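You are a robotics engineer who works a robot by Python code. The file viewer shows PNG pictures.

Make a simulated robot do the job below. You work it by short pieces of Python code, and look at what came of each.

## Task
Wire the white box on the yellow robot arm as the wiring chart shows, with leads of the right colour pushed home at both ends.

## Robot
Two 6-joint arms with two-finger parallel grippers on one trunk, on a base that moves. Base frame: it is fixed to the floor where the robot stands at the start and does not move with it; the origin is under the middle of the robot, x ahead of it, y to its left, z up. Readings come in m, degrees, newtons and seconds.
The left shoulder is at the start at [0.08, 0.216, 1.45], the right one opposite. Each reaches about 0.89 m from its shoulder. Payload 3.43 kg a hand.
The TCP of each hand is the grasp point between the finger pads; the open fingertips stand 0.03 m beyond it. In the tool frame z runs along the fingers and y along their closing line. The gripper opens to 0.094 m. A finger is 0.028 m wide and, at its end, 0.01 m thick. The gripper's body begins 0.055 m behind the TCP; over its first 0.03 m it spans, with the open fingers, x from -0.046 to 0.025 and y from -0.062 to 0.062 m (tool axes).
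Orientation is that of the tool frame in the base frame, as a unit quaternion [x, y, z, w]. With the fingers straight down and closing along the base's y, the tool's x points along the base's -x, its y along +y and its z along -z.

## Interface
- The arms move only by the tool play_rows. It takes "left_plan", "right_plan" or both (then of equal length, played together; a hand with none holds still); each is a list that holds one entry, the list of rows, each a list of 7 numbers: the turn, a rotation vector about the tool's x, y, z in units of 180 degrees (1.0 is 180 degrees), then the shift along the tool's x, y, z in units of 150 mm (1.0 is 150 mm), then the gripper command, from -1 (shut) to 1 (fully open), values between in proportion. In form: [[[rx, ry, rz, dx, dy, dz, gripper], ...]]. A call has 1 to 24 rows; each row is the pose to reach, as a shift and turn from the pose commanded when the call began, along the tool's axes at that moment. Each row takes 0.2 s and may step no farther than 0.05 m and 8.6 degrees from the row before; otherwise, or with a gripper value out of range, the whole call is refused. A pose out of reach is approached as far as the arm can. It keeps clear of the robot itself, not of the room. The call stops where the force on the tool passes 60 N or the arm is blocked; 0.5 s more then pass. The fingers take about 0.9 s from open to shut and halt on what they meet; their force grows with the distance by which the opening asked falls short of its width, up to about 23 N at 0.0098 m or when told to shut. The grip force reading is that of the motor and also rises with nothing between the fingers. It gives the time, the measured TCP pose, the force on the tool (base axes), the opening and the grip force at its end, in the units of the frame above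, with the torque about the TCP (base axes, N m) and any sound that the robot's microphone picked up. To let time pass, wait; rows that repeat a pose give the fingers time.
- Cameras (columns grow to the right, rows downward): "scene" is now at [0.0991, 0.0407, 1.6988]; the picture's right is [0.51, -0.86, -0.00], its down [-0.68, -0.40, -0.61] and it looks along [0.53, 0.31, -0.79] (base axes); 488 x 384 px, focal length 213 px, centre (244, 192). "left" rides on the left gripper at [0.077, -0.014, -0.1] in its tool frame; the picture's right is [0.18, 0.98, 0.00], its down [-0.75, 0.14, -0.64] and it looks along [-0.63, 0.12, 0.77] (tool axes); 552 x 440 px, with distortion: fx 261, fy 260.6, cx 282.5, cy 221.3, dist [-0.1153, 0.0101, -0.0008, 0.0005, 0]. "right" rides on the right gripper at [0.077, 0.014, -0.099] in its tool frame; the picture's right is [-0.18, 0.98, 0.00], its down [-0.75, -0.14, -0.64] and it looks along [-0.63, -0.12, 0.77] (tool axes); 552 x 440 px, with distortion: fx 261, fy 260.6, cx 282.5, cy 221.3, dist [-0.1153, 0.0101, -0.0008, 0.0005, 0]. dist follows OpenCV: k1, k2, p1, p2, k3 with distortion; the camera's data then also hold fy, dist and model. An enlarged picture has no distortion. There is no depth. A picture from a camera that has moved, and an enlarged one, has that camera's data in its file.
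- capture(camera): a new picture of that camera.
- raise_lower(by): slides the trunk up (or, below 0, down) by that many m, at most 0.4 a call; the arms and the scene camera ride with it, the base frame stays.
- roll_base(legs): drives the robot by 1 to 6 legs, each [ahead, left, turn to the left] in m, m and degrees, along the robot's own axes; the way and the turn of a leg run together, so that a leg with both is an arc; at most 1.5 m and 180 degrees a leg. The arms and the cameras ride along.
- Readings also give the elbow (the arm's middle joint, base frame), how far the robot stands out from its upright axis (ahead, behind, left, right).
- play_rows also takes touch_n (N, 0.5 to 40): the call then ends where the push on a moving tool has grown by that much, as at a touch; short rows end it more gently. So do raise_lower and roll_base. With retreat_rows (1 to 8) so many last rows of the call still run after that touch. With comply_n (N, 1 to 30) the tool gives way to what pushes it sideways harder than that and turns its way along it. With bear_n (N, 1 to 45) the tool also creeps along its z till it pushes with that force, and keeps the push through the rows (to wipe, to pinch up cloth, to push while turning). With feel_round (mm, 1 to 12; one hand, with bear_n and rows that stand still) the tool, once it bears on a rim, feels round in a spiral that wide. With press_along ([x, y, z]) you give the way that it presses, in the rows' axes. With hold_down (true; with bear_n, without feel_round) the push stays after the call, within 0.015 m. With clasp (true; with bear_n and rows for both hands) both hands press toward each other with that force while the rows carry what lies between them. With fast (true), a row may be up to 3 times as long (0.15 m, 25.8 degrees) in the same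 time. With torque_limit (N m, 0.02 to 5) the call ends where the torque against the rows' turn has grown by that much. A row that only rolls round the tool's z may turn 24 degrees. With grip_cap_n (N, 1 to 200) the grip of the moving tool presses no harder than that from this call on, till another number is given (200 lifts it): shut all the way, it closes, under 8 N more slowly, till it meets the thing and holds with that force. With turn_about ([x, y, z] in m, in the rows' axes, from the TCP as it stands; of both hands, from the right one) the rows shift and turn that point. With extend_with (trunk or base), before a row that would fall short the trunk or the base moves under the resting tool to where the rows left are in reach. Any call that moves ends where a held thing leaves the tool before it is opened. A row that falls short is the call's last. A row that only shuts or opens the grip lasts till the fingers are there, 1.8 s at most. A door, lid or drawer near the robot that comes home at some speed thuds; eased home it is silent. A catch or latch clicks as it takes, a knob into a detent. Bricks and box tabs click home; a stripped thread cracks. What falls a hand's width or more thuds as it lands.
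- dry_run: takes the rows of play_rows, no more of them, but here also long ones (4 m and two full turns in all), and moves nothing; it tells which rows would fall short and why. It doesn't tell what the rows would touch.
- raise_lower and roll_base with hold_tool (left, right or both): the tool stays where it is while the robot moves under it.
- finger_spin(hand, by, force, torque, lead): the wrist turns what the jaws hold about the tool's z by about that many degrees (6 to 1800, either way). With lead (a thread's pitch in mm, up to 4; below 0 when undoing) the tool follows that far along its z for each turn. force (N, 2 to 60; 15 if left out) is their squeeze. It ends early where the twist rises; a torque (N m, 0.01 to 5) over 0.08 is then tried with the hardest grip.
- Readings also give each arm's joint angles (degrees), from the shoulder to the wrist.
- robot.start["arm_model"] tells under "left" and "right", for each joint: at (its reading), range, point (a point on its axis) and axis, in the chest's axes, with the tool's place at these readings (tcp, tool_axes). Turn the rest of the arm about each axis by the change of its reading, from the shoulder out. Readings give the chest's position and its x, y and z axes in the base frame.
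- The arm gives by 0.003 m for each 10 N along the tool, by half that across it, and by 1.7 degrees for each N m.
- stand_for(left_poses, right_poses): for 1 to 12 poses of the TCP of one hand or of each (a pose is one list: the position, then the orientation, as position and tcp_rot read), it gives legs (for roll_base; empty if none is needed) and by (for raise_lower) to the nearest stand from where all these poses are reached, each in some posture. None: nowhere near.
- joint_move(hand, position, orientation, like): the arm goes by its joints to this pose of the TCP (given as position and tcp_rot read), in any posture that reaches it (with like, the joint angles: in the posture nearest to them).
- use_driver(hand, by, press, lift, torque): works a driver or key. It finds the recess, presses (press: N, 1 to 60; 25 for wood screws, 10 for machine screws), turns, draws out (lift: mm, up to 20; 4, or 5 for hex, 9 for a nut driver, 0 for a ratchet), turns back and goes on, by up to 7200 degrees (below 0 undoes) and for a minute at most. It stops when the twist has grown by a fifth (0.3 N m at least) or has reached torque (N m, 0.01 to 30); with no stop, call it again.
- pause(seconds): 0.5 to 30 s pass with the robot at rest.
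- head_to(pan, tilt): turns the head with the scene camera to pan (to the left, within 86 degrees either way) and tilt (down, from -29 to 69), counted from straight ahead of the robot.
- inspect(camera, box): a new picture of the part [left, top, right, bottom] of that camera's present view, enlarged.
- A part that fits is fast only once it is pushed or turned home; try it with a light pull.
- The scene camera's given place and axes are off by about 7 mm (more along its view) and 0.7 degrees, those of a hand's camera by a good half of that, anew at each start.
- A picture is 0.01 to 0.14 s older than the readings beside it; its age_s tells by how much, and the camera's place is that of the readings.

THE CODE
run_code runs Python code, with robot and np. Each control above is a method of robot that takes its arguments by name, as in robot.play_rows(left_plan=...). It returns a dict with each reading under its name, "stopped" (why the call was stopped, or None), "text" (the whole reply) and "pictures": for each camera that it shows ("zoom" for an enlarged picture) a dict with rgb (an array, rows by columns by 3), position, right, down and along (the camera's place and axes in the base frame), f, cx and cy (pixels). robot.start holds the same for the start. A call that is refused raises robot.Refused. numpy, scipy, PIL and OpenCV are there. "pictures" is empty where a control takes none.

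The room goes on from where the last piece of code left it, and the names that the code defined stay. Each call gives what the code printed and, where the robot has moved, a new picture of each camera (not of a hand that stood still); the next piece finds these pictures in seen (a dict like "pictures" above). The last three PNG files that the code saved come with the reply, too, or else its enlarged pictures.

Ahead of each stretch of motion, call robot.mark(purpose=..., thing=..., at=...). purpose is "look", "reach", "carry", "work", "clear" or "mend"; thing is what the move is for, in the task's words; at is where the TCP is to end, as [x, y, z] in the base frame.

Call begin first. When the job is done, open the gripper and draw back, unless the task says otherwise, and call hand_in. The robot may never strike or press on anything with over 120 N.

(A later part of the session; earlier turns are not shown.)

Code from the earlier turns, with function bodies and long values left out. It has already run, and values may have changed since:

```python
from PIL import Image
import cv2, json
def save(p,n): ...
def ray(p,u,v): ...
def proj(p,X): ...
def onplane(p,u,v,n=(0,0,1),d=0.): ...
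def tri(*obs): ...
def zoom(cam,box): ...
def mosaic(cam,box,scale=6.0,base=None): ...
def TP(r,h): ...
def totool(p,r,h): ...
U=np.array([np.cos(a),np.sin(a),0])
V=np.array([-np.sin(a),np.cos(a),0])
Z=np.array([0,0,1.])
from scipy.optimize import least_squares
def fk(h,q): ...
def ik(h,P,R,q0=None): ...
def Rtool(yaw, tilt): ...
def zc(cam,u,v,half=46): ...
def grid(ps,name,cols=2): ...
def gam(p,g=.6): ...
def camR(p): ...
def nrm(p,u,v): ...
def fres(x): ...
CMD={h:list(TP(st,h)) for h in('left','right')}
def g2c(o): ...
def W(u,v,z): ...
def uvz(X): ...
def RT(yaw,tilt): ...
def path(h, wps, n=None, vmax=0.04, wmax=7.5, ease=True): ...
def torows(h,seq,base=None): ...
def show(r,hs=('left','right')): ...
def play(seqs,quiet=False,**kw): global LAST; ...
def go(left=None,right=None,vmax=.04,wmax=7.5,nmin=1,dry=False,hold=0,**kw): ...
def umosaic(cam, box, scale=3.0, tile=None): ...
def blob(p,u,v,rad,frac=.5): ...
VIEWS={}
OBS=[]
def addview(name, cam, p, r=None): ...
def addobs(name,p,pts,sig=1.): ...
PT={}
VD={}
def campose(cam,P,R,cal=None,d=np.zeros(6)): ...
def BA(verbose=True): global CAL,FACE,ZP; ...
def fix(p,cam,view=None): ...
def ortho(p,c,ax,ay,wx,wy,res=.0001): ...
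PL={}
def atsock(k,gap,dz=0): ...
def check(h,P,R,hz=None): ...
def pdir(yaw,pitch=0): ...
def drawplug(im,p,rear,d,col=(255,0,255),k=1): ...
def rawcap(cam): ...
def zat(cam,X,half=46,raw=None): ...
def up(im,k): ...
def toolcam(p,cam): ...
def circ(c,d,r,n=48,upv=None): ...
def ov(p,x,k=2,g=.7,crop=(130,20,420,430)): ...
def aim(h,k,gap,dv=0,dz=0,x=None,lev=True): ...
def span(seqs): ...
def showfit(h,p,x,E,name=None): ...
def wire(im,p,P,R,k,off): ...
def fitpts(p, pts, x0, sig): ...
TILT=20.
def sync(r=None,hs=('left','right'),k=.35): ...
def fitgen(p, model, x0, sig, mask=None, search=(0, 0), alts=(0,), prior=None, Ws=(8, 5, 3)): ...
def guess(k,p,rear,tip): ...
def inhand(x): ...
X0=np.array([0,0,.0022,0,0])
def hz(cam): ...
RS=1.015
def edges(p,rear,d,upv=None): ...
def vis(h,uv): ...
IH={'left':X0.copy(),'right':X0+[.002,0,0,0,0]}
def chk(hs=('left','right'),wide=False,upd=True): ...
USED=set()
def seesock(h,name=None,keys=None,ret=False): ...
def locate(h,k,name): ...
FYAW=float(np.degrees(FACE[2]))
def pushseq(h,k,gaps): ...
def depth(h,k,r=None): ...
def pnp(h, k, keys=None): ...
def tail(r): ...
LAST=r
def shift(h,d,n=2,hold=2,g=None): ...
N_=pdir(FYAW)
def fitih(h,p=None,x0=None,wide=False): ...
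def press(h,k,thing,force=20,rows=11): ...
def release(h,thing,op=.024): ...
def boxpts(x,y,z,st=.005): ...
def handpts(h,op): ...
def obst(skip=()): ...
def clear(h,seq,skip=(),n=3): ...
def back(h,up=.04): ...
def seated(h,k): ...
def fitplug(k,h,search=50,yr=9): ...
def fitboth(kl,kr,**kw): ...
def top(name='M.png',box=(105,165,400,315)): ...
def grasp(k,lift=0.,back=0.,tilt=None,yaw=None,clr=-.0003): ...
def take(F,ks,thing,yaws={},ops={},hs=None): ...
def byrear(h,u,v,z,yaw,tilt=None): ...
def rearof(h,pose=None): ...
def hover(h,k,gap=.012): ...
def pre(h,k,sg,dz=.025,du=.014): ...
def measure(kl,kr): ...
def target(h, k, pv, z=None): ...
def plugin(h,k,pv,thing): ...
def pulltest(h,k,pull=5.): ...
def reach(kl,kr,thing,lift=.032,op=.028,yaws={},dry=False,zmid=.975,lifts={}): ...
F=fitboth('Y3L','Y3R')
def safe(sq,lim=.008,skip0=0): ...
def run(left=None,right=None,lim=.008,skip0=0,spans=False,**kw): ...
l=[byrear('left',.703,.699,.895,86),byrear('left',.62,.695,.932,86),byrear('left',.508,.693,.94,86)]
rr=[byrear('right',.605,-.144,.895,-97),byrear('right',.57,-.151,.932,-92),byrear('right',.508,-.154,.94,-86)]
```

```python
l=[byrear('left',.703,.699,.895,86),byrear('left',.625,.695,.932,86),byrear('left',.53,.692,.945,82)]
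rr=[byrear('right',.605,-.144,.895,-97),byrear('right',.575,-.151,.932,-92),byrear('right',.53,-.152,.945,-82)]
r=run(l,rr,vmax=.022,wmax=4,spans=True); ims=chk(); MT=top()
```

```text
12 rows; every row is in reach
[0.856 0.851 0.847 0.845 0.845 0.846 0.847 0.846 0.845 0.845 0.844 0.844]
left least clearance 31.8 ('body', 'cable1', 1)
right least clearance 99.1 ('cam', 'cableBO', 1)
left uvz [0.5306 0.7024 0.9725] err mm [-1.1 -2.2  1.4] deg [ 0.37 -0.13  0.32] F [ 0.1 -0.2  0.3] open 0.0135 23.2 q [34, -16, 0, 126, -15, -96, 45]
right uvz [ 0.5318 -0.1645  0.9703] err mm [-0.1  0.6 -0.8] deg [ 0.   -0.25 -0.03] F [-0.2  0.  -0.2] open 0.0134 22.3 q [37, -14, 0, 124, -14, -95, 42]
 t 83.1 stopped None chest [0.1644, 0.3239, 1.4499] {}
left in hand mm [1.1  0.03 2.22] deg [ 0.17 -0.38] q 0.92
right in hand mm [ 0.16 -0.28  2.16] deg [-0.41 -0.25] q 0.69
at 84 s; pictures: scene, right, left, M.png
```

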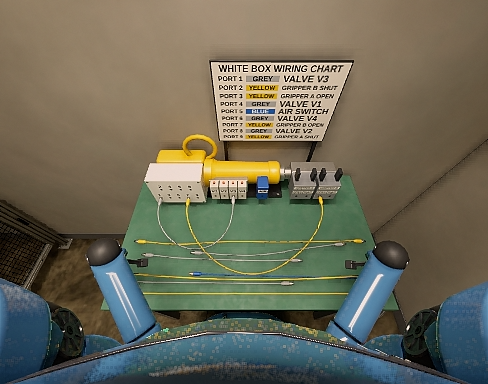

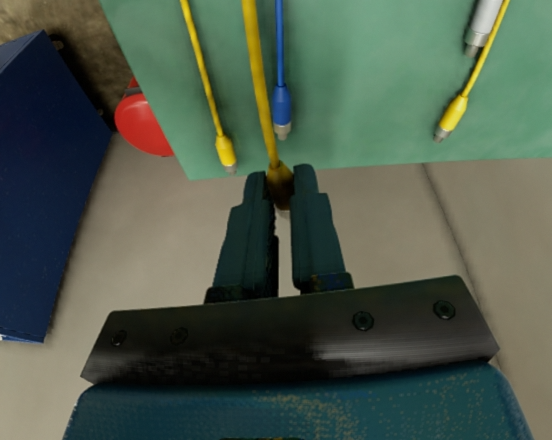

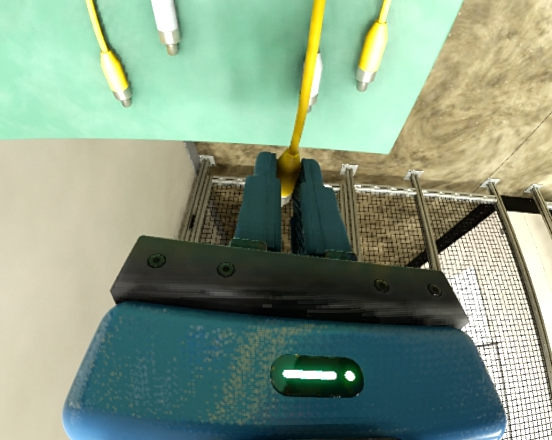

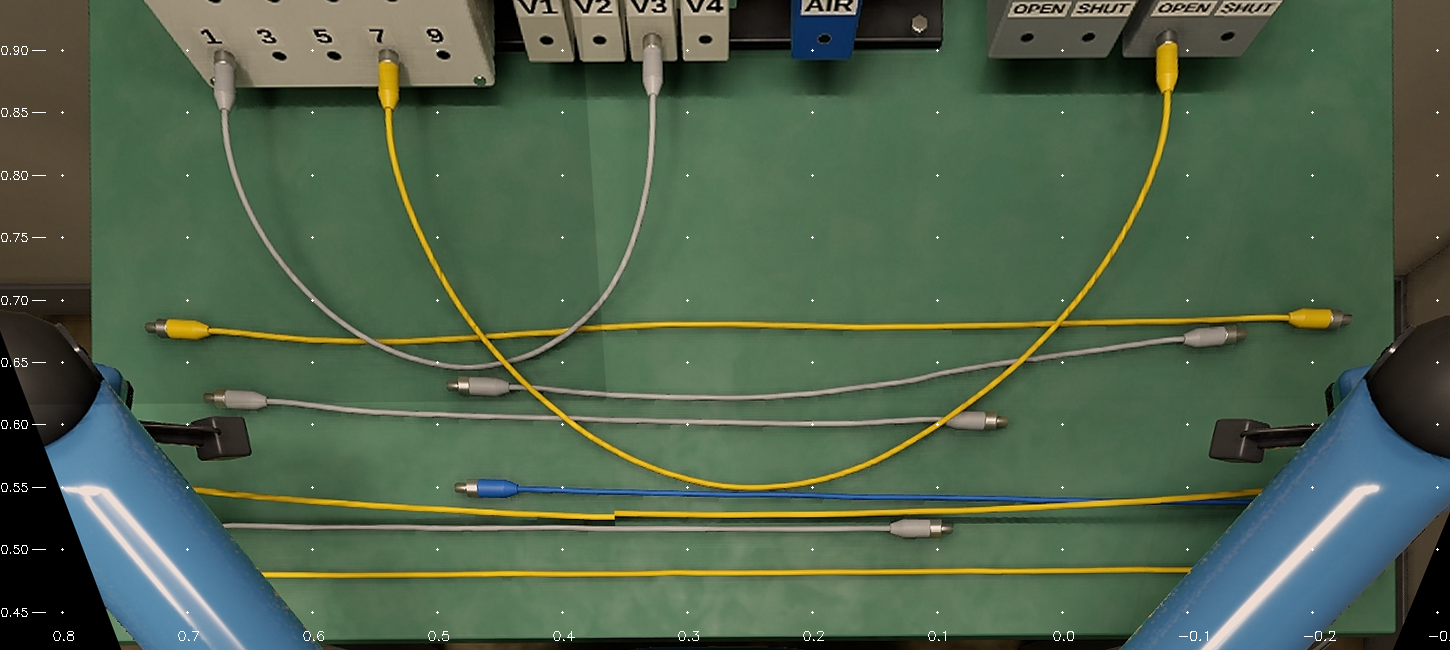

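```python
l=[byrear('left',.59,.645,.985,60),byrear('left',.715,.535,.985,22),pre('left','9',1),hover('left','9')]
rr=[byrear('right',.59,-.118,.985,-60),byrear('right',.715,-.03,.99,-22),pre('right','AS',-1),hover('right','AS')]
r=run(l,rr,vmax=.024,wmax=6,spans=True); PV=measure('9','AS'); tr=target('right','AS',PV['right'])
```

```text
18 rows; every row is in reach
[0.835 0.816 0.796 0.774 0.75  0.724 0.698 0.671 0.644 0.617 0.59  0.563 0.536 0.509 0.485 0.471 0.468 0.467]
left least clearance 16.1 ('finger', 'plug7', 17)
right least clearance 25.0 ('finger', 'grip', 18)
left uvz [0.7982 0.4749 0.951 ] err mm [-0.7 -1.7  0.6] deg [0.5  0.01 0.32] F [0.6 0.1 0.1] open 0.0136 22.7 q [-3, 9, 0, 96, -1, -84, 3]
right uvz [0.8008 0.0098 0.9643] err mm [-2.   0.1 -1.1] deg [-0.28 -0.16  0.2 ] F [0.7 0.3 0.1] open 0.0135 23.1 q [7, 10, 0, 97, 2, -87, -8]
 t 87.9 stopped None chest [0.1642, 0.3239, 1.4499] {}
left in hand mm [ 0.95 -0.01  2.16] deg [0.31 0.4 ] q 0.81
right in hand mm [ 0.32 -0.06  2.39] deg [-0.75 -0.67] q 0.83
  L18 3 off v,z mm [ 1.15 -0.39] r 4.39 inl 1.0 
  L18 5 off v,z mm [ 0.96 -0.34] r 4.4 inl 1.0 
  L18 V1 off v,z mm [ 0.63 -0.06] r 4.39 inl 1.0 
  L18 V2 off v,z mm [0.61 0.02] r 4.39 inl 0.98 
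left 9 tip - socket mm [-11.47  -2.12  -0.34] yaw 0.39 pitch 1.0 view-cmd [-0.2 -2.5 -0.9]
  R19 AO off v,z mm [-0.49 -0.48] r 4.41 inl 1.0 
  R19 BS off v,z mm [-1.32 -0.27] r 4.37 inl 1.0 
right AS tip - socket mm [-12.06  -0.14  -0.68] yaw -0.29 pitch -0.25 view-cmd [-1.   0.  -0.8]
right AS target arc: n 14 off v,z mm [-0.06 -0.03]
at 88 s; pictures: scene, right, left, o.png
```

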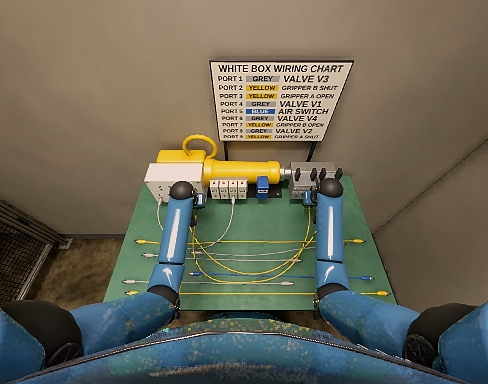

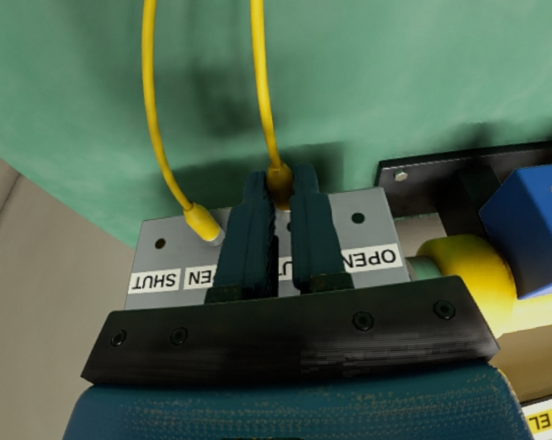

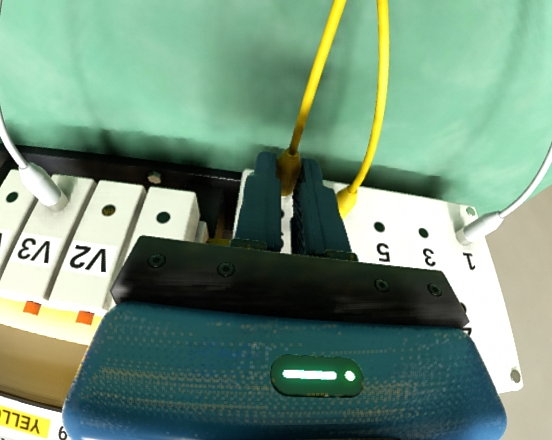

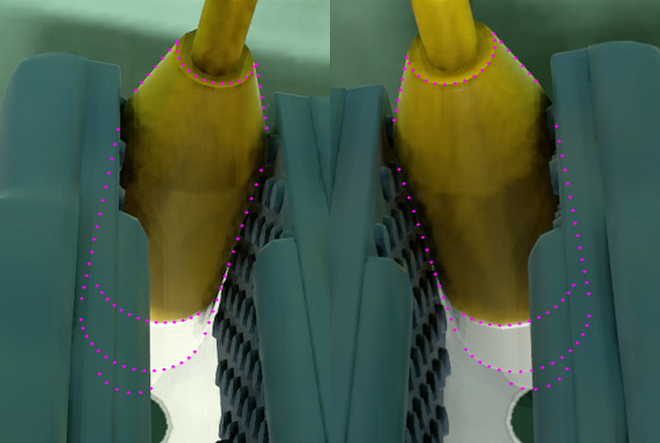

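```python
def both(kl,kr,tl,tr_,PV):
    if not plugin('left',kl,PV['left'],tl): return False
    a=seated('left',kl)
    USED.add(kr); pv=pnp('right',kr); USED.discard(kr); t=target('right',kr,pv)
    if t[0] is not None and np.abs(t[0]).max()<.0015: pv=(pv[0]-.7*(V*t[0][0]+Z*t[0][1]),pv[1])
    if not plugin('right',kr,pv,tr_): return False
    b=seated('right',kr); Image.fromarray(np.hstack([*a,*b])).save('o.png'); return True
if both('9','AS','yellow lead in port 9','yellow lead in gripper A shut',PV): MT=top()
```

```text
left uvz [0.8229 0.4759 0.9521] err mm [0. 0. 0.] deg [0. 0. 0.] F [-20.3  -0.    2.7] open 0.0136 22.7 q [-2, 14, 0, 89, 0, -85, 2]
 t 91.4 stopped None chest [0.161, 0.3218, 1.4491] {'heard': 'snap'}
 moment [-0.05, 0.39, 0.03] depth [11.7 -0.8  0.8]
left uvz [0.8207 0.4777 0.9507] err mm [13.2  1.8 -1.4] deg [ 0.16 -1.54  0.05] F [ 9.4  0.9 -3.1] open 0.0135 23.3 q [-2, 12, 0, 91, -1, -84, 2]
 t 92.5 stopped None chest [0.1672, 0.3255, 1.4501] {}
 moment [0.07, -0.1, 0.04] depth [10.3  1.   0.4]
left uvz [0.818  0.4764 0.9507] err mm [ 7.4  0.5 -1.4] deg [ 0.11 -0.83  0.15] F [ 0.5 -0.1 -0.7] open 0.0244 0.0 q [-2, 13, 0, 91, -1, -84, 2]
 t 93.5 stopped None chest [0.1662, 0.324, 1.4505] {}
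  L20 2 off v,z mm [ 2.07 -0.73] r 4.39 inl 0.98 
  L20 3 off v,z mm [ 2.04 -1.45] r 4.44 inl 0.96 
  L20 5 off v,z mm [ 1.62 -1.48] r 4.44 inl 1.0 
  L20 V1 off v,z mm [ 0.04 -1.04] r 4.42 inl 1.0 
  L20 V2 off v,z mm [-0.24 -1.  ] r 4.42 inl 1.0 
left 9 nut face vs panel mm [ 0.16  0.12 -0.11] [-0.1  1. ] q 0.91
  R21 AO off v,z mm [-0.44 -0.48] r 4.41 inl 1.0 
  R21 BS off v,z mm [-1.24 -0.28] r 4.37 inl 1.0 
right AS tip - socket mm [-12.02  -0.09  -0.84] yaw -0.31 pitch -0.28 view-cmd [-1.   0.1 -0.9]
right AS target arc: n 14 off v,z mm [-0.06 -0.07]
right uvz [0.8255 0.0095 0.9664] err mm [0. 0. 0.] deg [0. 0. 0.] F [-20.1  -1.    3.5] open 0.0135 22.8 q [7, 15, 0, 90, 3, -86, -8]
 t 97.3 stopped None chest [0.1618, 0.3232, 1.4493] {'heard': 'snap'}
 moment [-0.11, 0.37, -0.1] depth [11.3  0.1  0.5]
right uvz [0.8238 0.0099 0.9652] err mm [11.9  0.5 -1.2] deg [-0.06 -1.4   0.13] F [ 6.4  0.3 -1.9] open 0.0134 22.6 q [7, 13, 0, 93, 3, -85, -8]
 t 98.7 stopped None chest [0.1673, 0.3228, 1.4501] {}
 moment [0.01, -0.1, -0.02] depth [10.2  0.6  0.3]
right uvz [0.8243 0.0096 0.9657] err mm [ 9.4  0.2 -0.7] deg [-0.22 -0.79  0.09] F [ 0.2 -0.7 -0.4] open 0.0247 0.0 q [7, 14, 0, 92, 3, -86, -8]
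 t 99.5 stopped None chest [0.1649, 0.3232, 1.4501] {}
  R22 AO off v,z mm [0.53 0.41] r 4.43 inl 0.98 
  R22 BS off v,z mm [-0.89  0.62] r 4.39 inl 1.0 
right AS nut face vs panel mm [-0.2  -0.05  0.16] [0.5 0.2] q 0.88
at 100 s; pictures: scene, right, left, o.png, M.png
```

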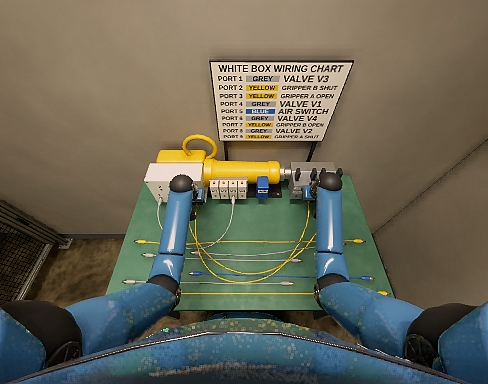

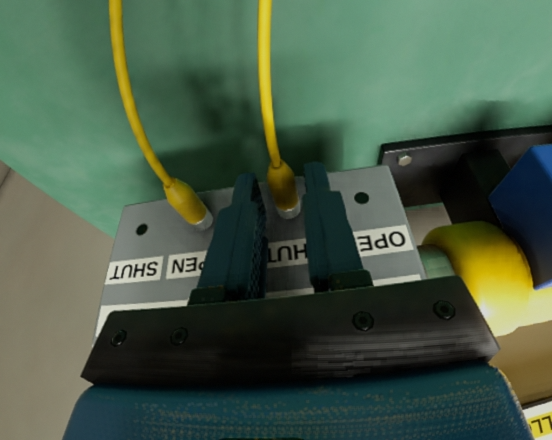

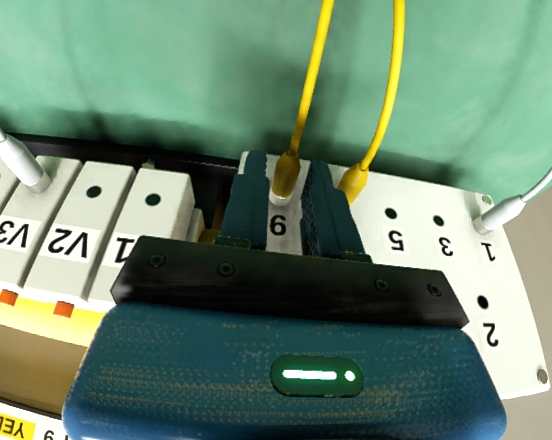

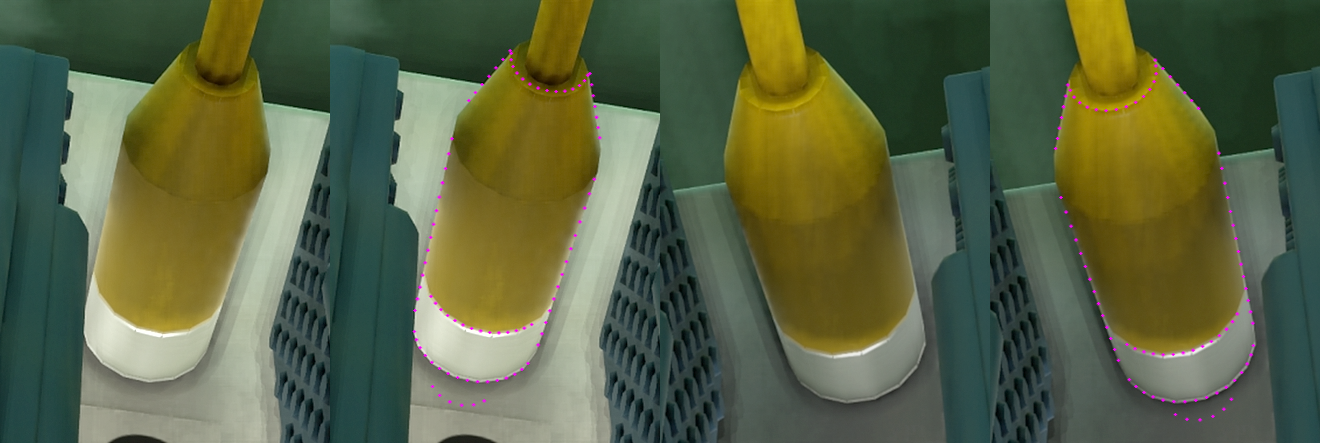

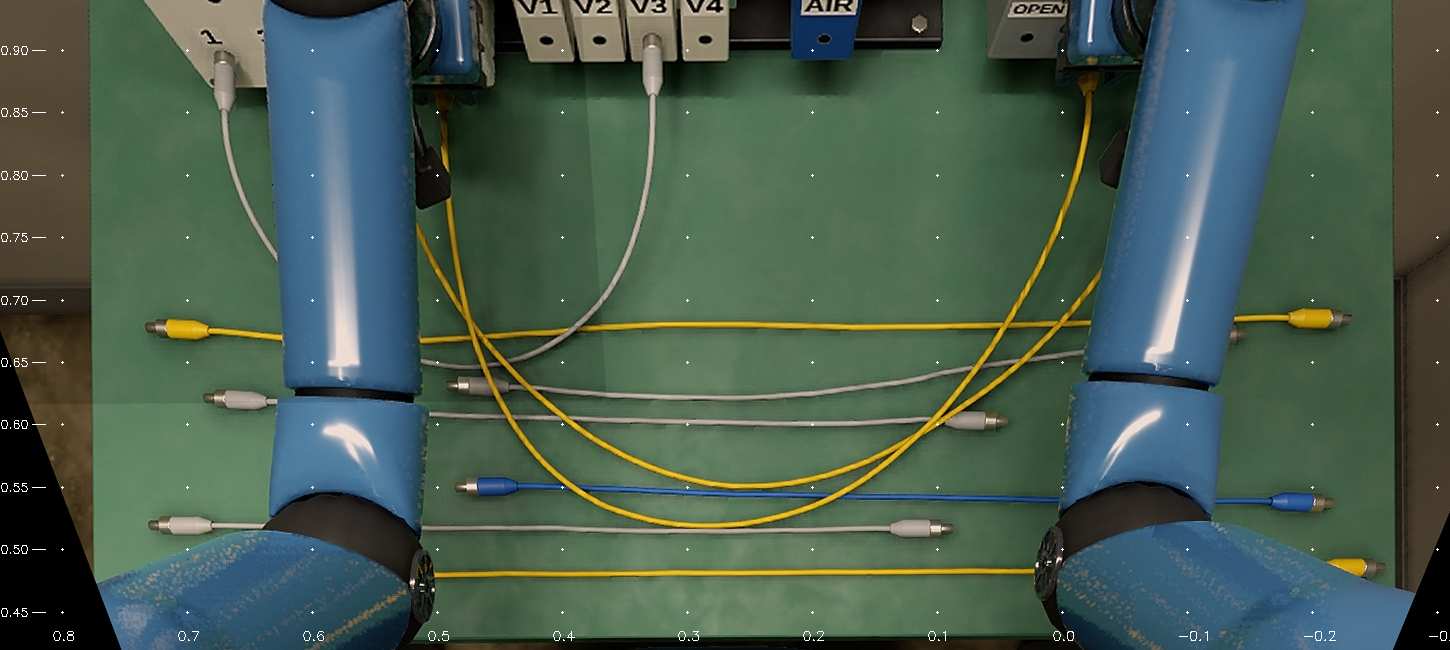

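```python
def pulltest(h,k,pull=5.):
    F=-np.array(LAST[h+'_force'])@N_
    r=play({h:shift(h,-N_*(F+pull)/1830,3,2)}); d=depth(h,k); print(' moment',r[h+'_moment'],'depth',d); return np.array(r[h+'_force'])@N_,d[0]
PL.update(G2L=[.63,.445,88.],G2R=[.67,-.10,-86.],G3L=[.619,.637,88.],G3R=[.603,.094,-90.],Y2L=[.676,.683,88.],Y2R=[.685,-.181,-90.],BL=[.549,.436,90.])
for h in IH: IH[h]=X0.copy()
tests=[]
for k in['G2','B','G3','Y2','G4','Y4']:
    for h,e,sg in(('left','L',1),('right','R',-1)):
        tests+=[(k+e,h,*grasp(k+e)),(k+e+'^',h,*grasp(k+e,.035)),(k+e+' out',h,*byrear(h,.485,PL[k+e][1]-sg*.006,.94,sg*82)[:2])]
for k in['2','3','4','8','V1','V2','AIR','BS']:
    h='left' if k.isdigit() else 'right'; tests.append((k,h,*aim(h,k,-.022)))
c0=uvz(np.array(LAST['chest position'])); print(c0)
for u0,v0,hz_ in[(.16,.275,1.45),(.16,.275,1.49),(.18,.275,1.49)]:
    print(u0,v0,hz_); CH=W(u0,v0,hz_)
    for k,h,P,R in tests:
        q,e=check(h,P,R)
        if e>0 or q[5]<-108 or q[3]<45 or (q[1]<-12 and q[0]>10): print('  ',k,q,e)
```

```text
[0.2363 0.2754 1.4501]
0.16 0.275 1.45
   G2L out [-24, -14, 0, 123, -21, -114, 99] 0.0
   G2R out [22, -15, 0, 124, -17, -98, 56] 0.0
   BL out [-26, -13, 0, 122, -21, -114, 100] 0.0
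   G3L out [19, -15, 0, 124, -18, -99, 58] 0.0
   G3R out [-22, -15, 0, 124, -21, -113, 97] 0.0
   G4L out [28, -13, 0, 122, -16, -97, 50] 0.0
   G4R^ [-26, -7, 0, 108, -19, -109, 112] 0.0
   G4R out [-31, -11, 0, 121, -21, -116, 105] 0.0
   Y4L [24, -15, 0, 109, -18, -86, 66] 0.0
   Y4L^ [24, -15, 0, 115, -18, -92, 64] 0.0
   Y4L out [23, -14, 0, 123, -17, -98, 55] 0.0
   V1 [-33, 59, 0, 12, -13, -53, 38] 0.031
   V2 [-30, 48, 0, 34, -11, -65, 33] 0.0
0.16 0.275 1.49
   G2R out [22, -16, 0, 117, -17, -91, 58] 0.0
   G3L out [19, -16, 0, 118, -18, -92, 60] 0.0
   Y2L out [29, -13, 0, 115, -16, -90, 52] 0.0
   G4L out [28, -14, 0, 116, -16, -90, 52] 0.0
   G4R out [-31, -13, 0, 115, -20, -109, 107] 0.0
   Y4L [24, -14, 0, 101, -19, -79, 68] 0.0
   Y4L^ [24, -15, 0, 108, -18, -85, 66] 0.0
   Y4L out [23, -15, 0, 117, -17, -91, 57] 0.0
   V1 [-32, 55, 0, 12, -13, -45, 39] 0.139
   V2 [-30, 55, 0, 12, -12, -49, 36] 0.037
0.18 0.275 1.49
   G2R out [24, -19, 0, 120, -17, -90, 56] 0.0
   BR out [37, -13, 0, 115, -14, -88, 44] 0.0
   G3L out [21, -19, 0, 120, -17, -91, 59] 0.0
   Y2L out [31, -16, 0, 118, -15, -89, 50] 0.0
   G4L out [30, -16, 0, 118, -16, -89, 51] 0.0
   G4R out [-33, -15, 0, 117, -19, -109, 110] 0.0
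   Y4L [26, -17, 0, 103, -18, -78, 66] 0.0
   Y4L^ [26, -18, 0, 110, -18, -84, 65] 0.0
   Y4L out [25, -18, 0, 119, -17, -90, 55] 0.0
   V1 [-34, 55, 0, 12, -14, -49, 40] 0.051
   V2 [-31, 46, 0, 31, -12, -60, 35] 0.0
at 100 s; pictures: none, as the robot has not moved
```

```python
T2=[t for t in tests if t[0] in('G2L out','G2L^','BL^','BL out','BR out','BR','G3R out','G3L out','Y2L out','Y2R out','G4L out','G4R^','G4R out','Y4L','Y4R','Y4R^','V1','V2','BS','2')]
for u0,v0,hz_ in[(.19,.275,1.45),(.2,.275,1.45),(.2,.29,1.45),(.19,.29,1.45),(.2,.275,1.47)]:
    CH=W(u0,v0,hz_); out=[]
    for k,h,P,R in T2:
        q,e=check(h,P,R); ey=abs(fk(h,np.array(q,float))[2][3][1])
        if e>0 or q[5]<-112 or q[3]<40 or ey<.182: out.append((k,q[3],q[5],round(float(ey),3),e))
    print(u0,v0,hz_,out)
CH=W(.2363,.2754,1.45)
for h,a in(('left',(.517,.693,.94,86)),('right',(.516,-.154,.94,-86))):
    q,e=check(h,*byrear(h,*a)[:2]); print(h,q,fk(h,np.array(q,float))[2][3])
```

```text
0.19 0.275 1.45 [('G2L out', 127, -114, 0.251, 0.0), ('BL out', 126, -114, 0.253, 0.0), ('G3R out', 127, -113, 0.251, 0.0), ('Y2L out', 125, -95, 0.178, 0.0), ('G4L out', 125, -95, 0.179, 0.0), ('G4R out', 124, -117, 0.252, 0.0), ('Y4L', 112, -84, 0.178, 0.0), ('V1', 38, -68, 0.055, 0.0), ('V2', 49, -73, 0.081, 0.0)]
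0.2 0.275 1.45 [('G2L out', 128, -114, 0.259, 0.0), ('BL out', 127, -115, 0.258, 0.0), ('BR out', 124, -94, 0.178, 0.0), ('G3L out', 129, -96, 0.176, 0.0), ('G3R out', 128, -113, 0.257, 0.0), ('Y2L out', 126, -95, 0.174, 0.0), ('G4L out', 127, -95, 0.175, 0.0), ('G4R out', 126, -117, 0.257, 0.0), ('Y4L', 113, -83, 0.174, 0.0), ('V1', 43, -70, 0.056, 0.0), ('V2', 53, -74, 0.082, 0.0)]
0.2 0.29 1.45 [('G2L out', 127, -115, 0.26, 0.0), ('BL out', 126, -116, 0.259, 0.0), ('G3L out', 130, -97, 0.181, 0.0), ('Y2L out', 127, -95, 0.174, 0.0), ('G4L out', 127, -95, 0.172, 0.0), ('G4R out', 127, -115, 0.257, 0.0), ('Y4L', 114, -84, 0.173, 0.0), ('V1', 48, -72, 0.067, 0.0), ('V2', 56, -76, 0.094, 0.0)]
0.19 0.29 1.45 [('G2L out', 126, -115, 0.252, 0.0), ('BL out', 125, -116, 0.25, 0.0), ('Y2L out', 126, -96, 0.178, 0.0), ('G4L out', 126, -96, 0.18, 0.0), ('G4R out', 126, -115, 0.252, 0.0), ('Y4L', 113, -85, 0.179, 0.0), ('V1', 43, -70, 0.064, 0.0), ('V2', 53, -74, 0.089, 0.0)]
0.2 0.275 1.47 [('BR out', 121, -90, 0.178, 0.0), ('G3L out', 126, -93, 0.176, 0.0), ('Y2L out', 123, -91, 0.17, 0.0), ('Y2R out', 119, -90, 0.181, 0.0), ('G4L out', 123, -91, 0.172, 0.0), ('G4R out', 122, -113, 0.261, 0.0), ('Y4L', 109, -80, 0.174, 0.0), ('V1', 37, -66, 0.054, 0.0), ('V2', 49, -70, 0.08, 0.0)]
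left [36, -17, 0, 125, -15, -95, 46] [ 0.0227  0.1741 -0.3572]
right [39, -15, 0, 124, -15, -95, 44] [ 0.0347 -0.1791 -0.3595]
at 100 s; pictures: none, as the robot has not moved
```

```python
dB=W(-.056,.01,0)
hl=grasp('G2L',.055,back=-.03); PL['G2R']=[.661,-.035,-92.]; hr_=grasp('G2R',.06)
hl=(hl[0]-dB,hl[1]); hr_=(hr_[0]-dB,hr_[1])
l=[back('left',.05),(W(.735,.48,.995),RT(45,TILT),.022),(*hl,.02)]
rr=[back('right',.05),(W(.755,-.02,1.005),RT(-48,TILT),.026),(*hr_,.026)]
robot.mark(purpose='reach',thing='grey lead for port 8 and valve V2',at=(hl[0]+dB).tolist())
r=run(l,rr,skip0=2,vmax=.03,wmax=7.5)
def roll(d):
    global LAST
    c0=np.array(LAST['chest position']); A0=np.array(LAST['chest axes'])
    r=robot.roll_base(legs=[[float(d@A0[0]),float(d@A0[1]),0]]); LAST=r
    for h in CMD: CMD[h]=list(TP(r,h))
    show(r); print(uvz(np.array(r['chest position'])),r['chest axes'],r['robot x, y, heading'])
roll(dB); MT=top(box=(115,150,385,300))
```

```text
16 rows; every row is in reach
left least clearance 36.4 ('finger', 'cable9', 12)
right least clearance 12.1 ('finger', 'cableBO', 13)
left uvz [0.6874 0.4783 0.9358] err mm [-0.1 -0.2 -1.5] deg [-0.35 -0.01 -0.07] F [ 0.9 -0.3  0.2] open 0.0203 0.1 q [-12, 4, 0, 100, -20, -106, 95]
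right uvz [ 0.716  -0.0584  0.9425] err mm [-0.5  0.1  0.2] deg [ 0.17 -0.13 -0.04] F [ 1.4 -0.6  0.3] open 0.0259 0.1 q [7, 8, 0, 96, -20, -101, 81]
 t 103.2 stopped None chest [0.1644, 0.323, 1.4501] {}
left uvz [0.629  0.4897 0.9385] err mm [0. 0. 0.] deg [0. 0. 0.] F [-0.2  0.1 -0.5] open 0.0203 0.0 q [-12, 4, 0, 100, -20, -106, 95]
right uvz [ 0.6558 -0.0483  0.9443] err mm [0. 0. 0.] deg [0. 0. 0.] F [-0.6 -0.6  0.4] open 0.0259 0.1 q [7, 8, 0, 96, -20, -101, 81]
 t 104.7 stopped None chest [0.1014, 0.3201, 1.4494] {}
[0.1738 0.2873 1.4494] [[0.9718, 0.2359, 0.0038], [-0.2359, 0.9718, -0.0007], [-0.0039, -0.0002, 1.0]] [0.1083, 0.3195, 14.0]
at 105 s; pictures: scene, right, left, M.png
```

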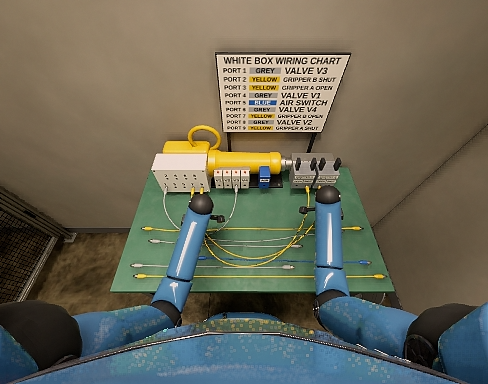

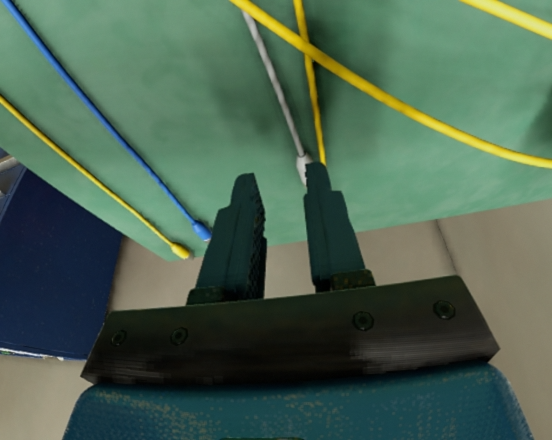

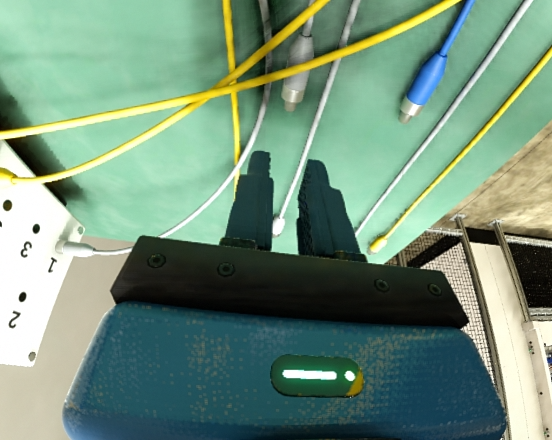

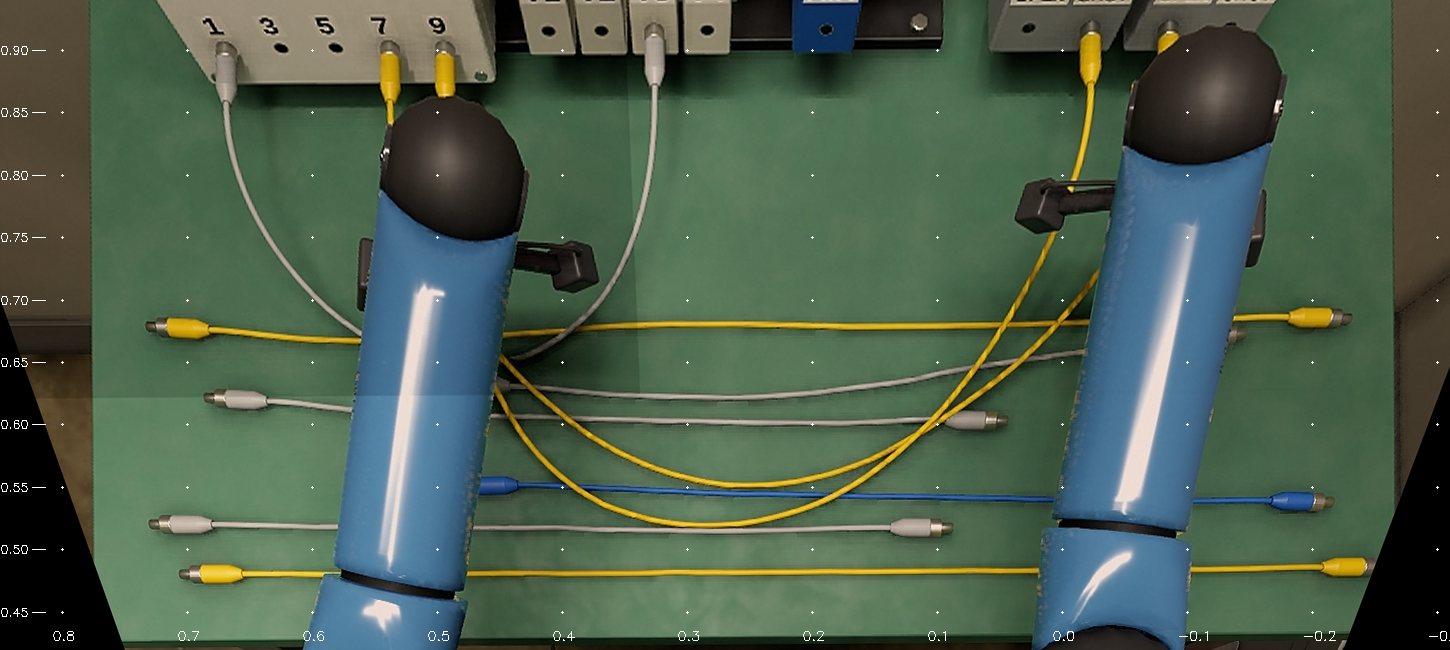

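```python
for h in CMD:
    f=fix(rawcap(h),h); print(h,uvz(f['toolP']-CMD[h][0])*1000); CMD[h]=[f['toolP'],f['toolR']]
FL=fitplug('G2L','left',search=40)
def local(h,c,wx=.07,wy=.06,res=.00015,z=.852,half=130):
    zz=fix(zat(h,W(c[0],c[1],z),half),h); im=ortho(zz,W(c[0],c[1],z),-V,-U,wx,wy,res).copy()
    for u in np.arange(round(c[0]-wy,2),c[0]+wy,.01):
        y=int((c[0]+wy-u)/res); cv2.putText(im,'%.2f'%u,(0,y+4),0,.4,(255,0,0),1)
        for v in np.arange(round(c[1]-wx,2),c[1]+wx,.01): cv2.circle(im,(int((c[1]+wx-v)/res),y),1,(255,0,0),-1)
    for v in np.arange(round(c[1]-wx,2),c[1]+wx,.01): cv2.putText(im,'%.2f'%v,(int((c[1]+wx-v)/res)-14,im.shape[0]-5),0,.4,(255,0,0),1)
    return im
Image.fromarray(local('left',(.63,.50))).save('s.png'); grid([dict(rgb=FL[2])],'o.png',1)
```

```text
left [ 0.683   1.9243 -1.5233]
right [ 0.3103  0.8307 -0.0672]
G2L fit [0.6301 0.443  0.8555] 88.8 -0.13 q 0.9 moved mm [ 0.1 -2. ] cam-vs-cmd [0. 0. 0.]
at 105 s; pictures: s.png, o.png
```

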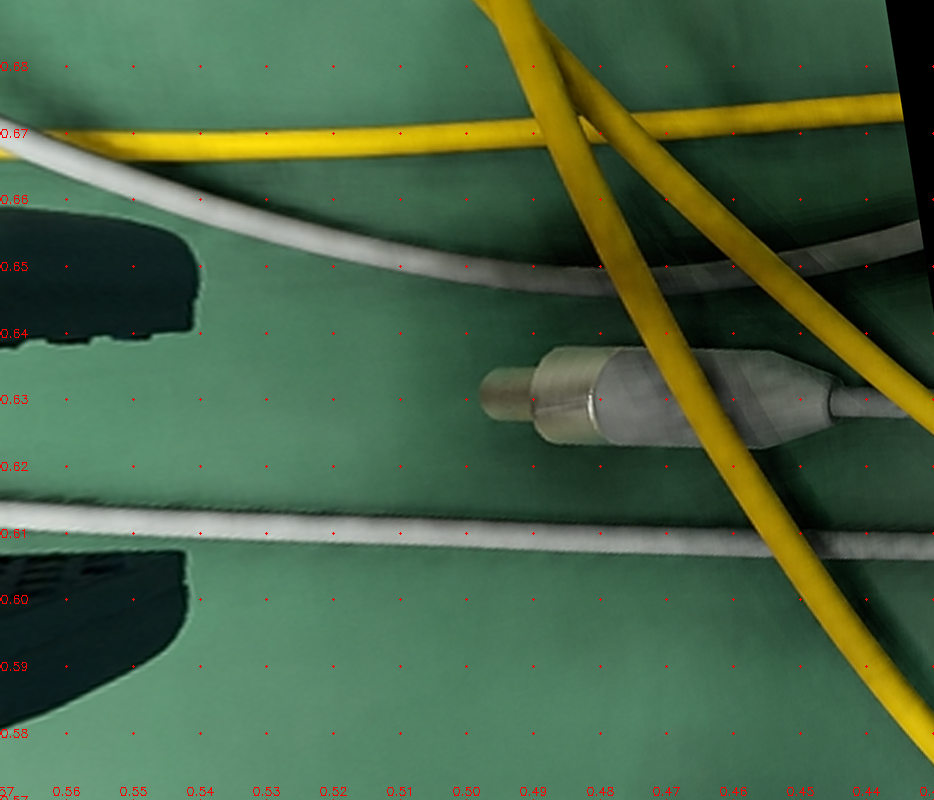

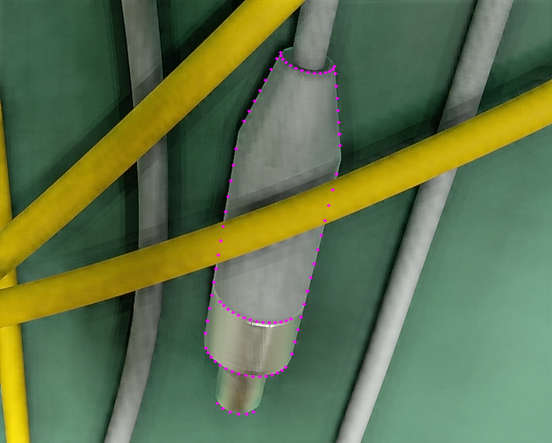

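```python
PL['G2L']=FL[0]; CMD['left'][0]=CMD['left'][0]+Z*.001
def gp(k,lift,bk,du=0,op=.019,**kw):
    P,R=grasp(k,lift,back=bk,**kw); return (P+U*du,R,op)
l=[gp('G2L',.025,-.08,.004),gp('G2L',.0018,-.09,.005),gp('G2L',.0015,-.05,.001),gp('G2L',.0015,-.012),gp('G2L',0,0)]
robot.mark(purpose='reach',thing='grey lead for port 8 and valve V2',at=l[-1][0].tolist())
r=run(l,vmax=.013)
save(gam(zc('left',285,180,80),.8),'s.png')
```

```text
15 rows; every row is in reach
left least clearance 82.0 ('body', 'cable7', 7)
left uvz [0.638  0.4613 0.8843] err mm [7.5 4.8 2. ] deg [ 0.73 -1.52  0.81] F [10.5 15.9 12.5] open 0.0217 5.0 q [-17, 5, 0, 89, -21, -98, 105]
 t 108.0 stopped None chest [0.1075, 0.3224, 1.4502] {}
at 108 s; pictures: scene, right, left, s.png
```

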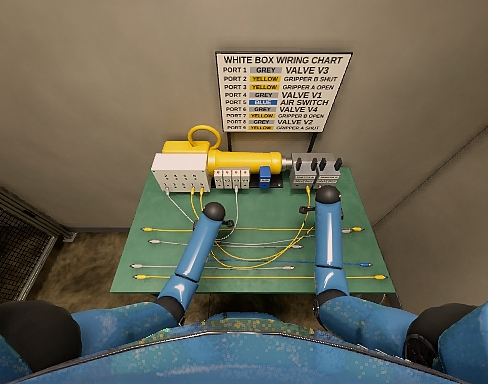

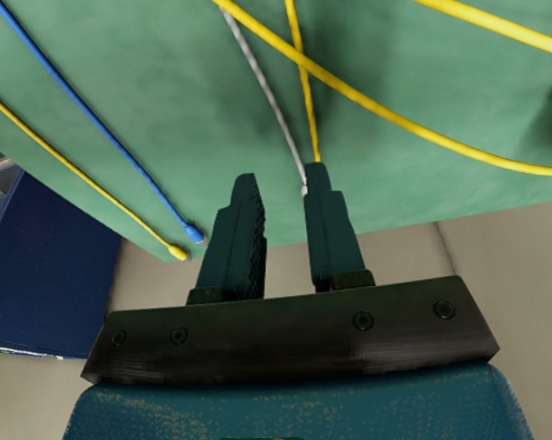

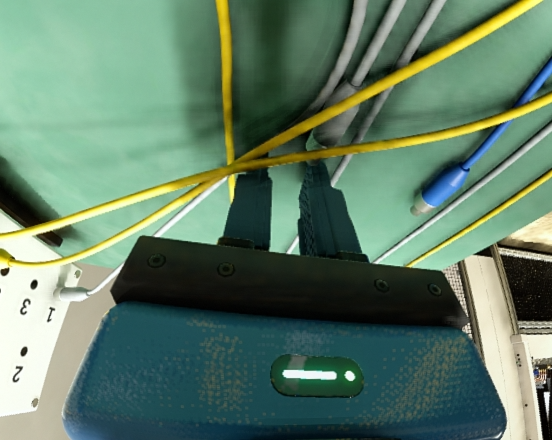

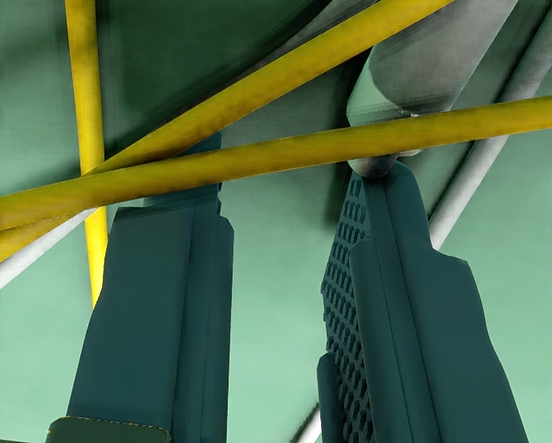

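```python
P,R=CMD['left']
l=[(P+W(.014,.021,.005),R,.022),(P+W(.016,.04,.04),R,.022)]
robot.mark(purpose='mend',thing='grey loop of port 1, free it from the finger',at=l[-1][0].tolist())
r=run(l,vmax=.012); sync(hs=['left']); print(tail(r))
MT=top(box=(115,150,385,300)); save(zat('left',PT['1']-U*.02,40),'s.png')
```

```text
8 rows; every row is in reach
left least clearance 76.3 ('body', 'cable9', 4)
left uvz [0.6482 0.4939 0.9216] err mm [ 1.8 -2.6 -0.7] deg [-0.15  0.19 -0.23] F [-0.1  0.8 -0.3] open 0.0218 0.1 q [-11, 6, 0, 94, -20, -103, 96]
 t 110.2 stopped None chest [0.1085, 0.3194, 1.4498] {}
['stops so far: 1']
at 110 s; pictures: scene, left, M.png, s.png
```

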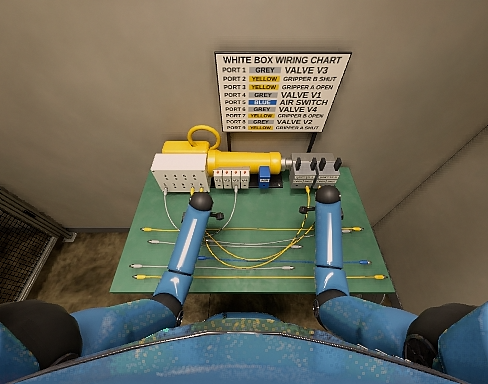

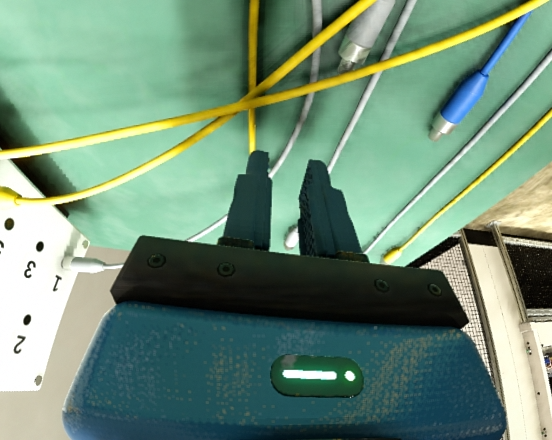

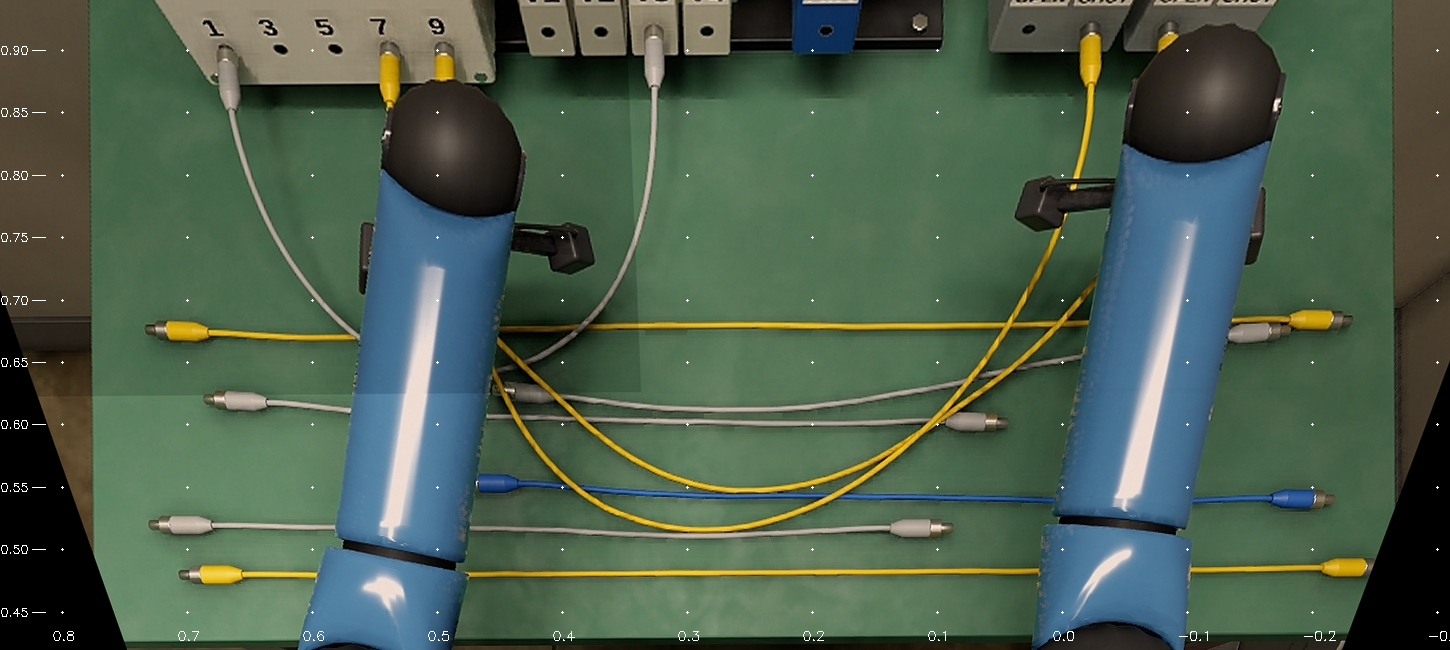

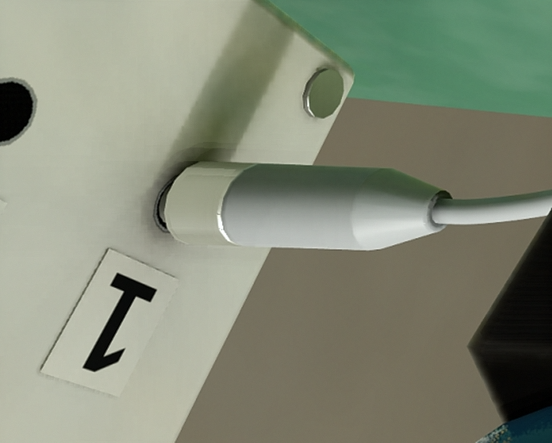

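```python
def viewpose(h):
    n0=len(OBS); name=seesock(h)
    if name:
        ob=OBS[n0:]; cam,P,R=VIEWS[name]
        def res(d):
            c,Rc=campose(cam,P,R,None,d); q=(np.array([PT[o[1]] for o in ob])-c)@Rc
            return np.r_[((q[:,:2]/q[:,2:]-np.array([o[2] for o in ob]))/np.array([o[3] for o in ob])[:,None]).ravel(),d/[.001,.001,.001,.0025,.0025,.0025]]
        VD[name]=least_squares(res,np.zeros(6),x_scale=1e-3).x
    return name
def loose(h,k,x0,half=40):
    name=viewpose(h); f=fix(zat(h,PT[k]-U*.022,half),h,name)
    def model(x):
        d=pdir(FYAW+x[3],x[4]); return PT[k]+V*x[1]+Z*x[2]-d*(.04*RS+x[0]),d,Z
    x,q,im=fitgen(f,model,x0,[.004,.0004,.0004,8,8],None,(14,14),[np.array([a,0,0,y,p]) for a in(-.002,0,.002) for y in(-3,0,3) for p in(-4,0,4)])
    print(k,'out by mm',(x[:3]*1000).round(2),'yaw,pitch',x[3:].round(1),'q',round(q,2)); return x,im,f,model(x)
XL=loose('left','1',np.array([.004,0,0,5,6.]))
s_=zc('scene',222,190,41); grid([dict(rgb=XL[1]),s_],'o.png')
```

```text
L23 2 off v,z mm [1.42 0.3 ] r 4.34 inl 1.0 
  L23 3 off v,z mm [1.46 0.1 ] r 4.34 inl 0.96 
1 out by mm [ 3.24 -0.04 -0.3 ] yaw,pitch [3.8 2.4] q 0.85
at 110 s; pictures: o.png
```

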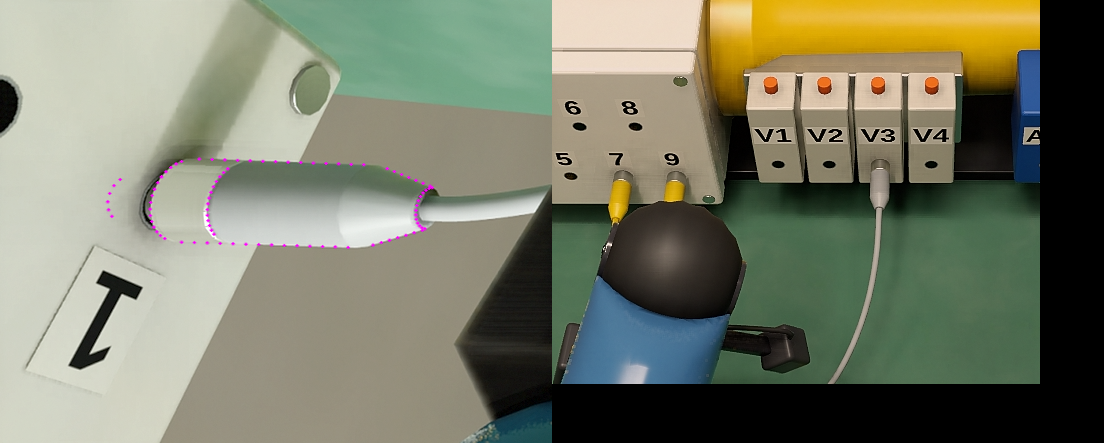

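```python
IH['left']=X0.copy()
def onloose(h,k,x,lift=0,op=.026):
    d=pdir(FYAW+x[3]*.5,x[4]); rear=PT[k]+Z*x[2]-d*(.04*RS+x[0]); R=RT(FYAW+x[3]*.5,TILT+x[4])
    return (rear-R@inhand(X0)[0]+(Z-U*.36)*lift,R,op)
P,R=CMD['left']; hv=onloose('left','1',XL[0],.032)
l=[(P+W(.008,.012,.05),RT(80,TILT),.024),(W(.745,.605,.995),RT(28,TILT),.026),hv]
robot.mark(purpose='mend',thing='grey plug in port 1, press it home again',at=onloose('left','1',XL[0])[0].tolist())
r=run(l,vmax=.03); XL=loose('left','1',XL[0],50); grid([dict(rgb=XL[1])],'o.png',1); print(uvz(XL[2]['toolP']-CMD['left'][0])*1000)
```

```text
15 rows; every row is in reach
left least clearance 17.7 ('finger', 'plug1', 15)
left uvz [0.8062 0.634  0.9803] err mm [ 1.4 -1.7 -0.6] deg [-0.31 -0.   -0.09] F [-0.7 -0.3 -0.3] open 0.0252 0.0 q [16, 22, 0, 83, 5, -83, -13]
 t 113.7 stopped None chest [0.1087, 0.3196, 1.4498] {}
  L24 3 off v,z mm [-0.31 -0.94] r 4.42 inl 1.0 
  L24 5 off v,z mm [-0.5  -0.96] r 4.38 inl 0.96 
  L24 6 off v,z mm [-0.46 -0.68] r 4.41 inl 1.0 
  L24 8 off v,z mm [-0.58 -0.66] r 4.4 inl 0.98 
1 out by mm [ 3.33 -0.28 -0.36] yaw,pitch [3.5 2.1] q 0.91
[ 1.6788 -1.3398 -1.0185]
at 114 s; pictures: scene, left, o.png
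```

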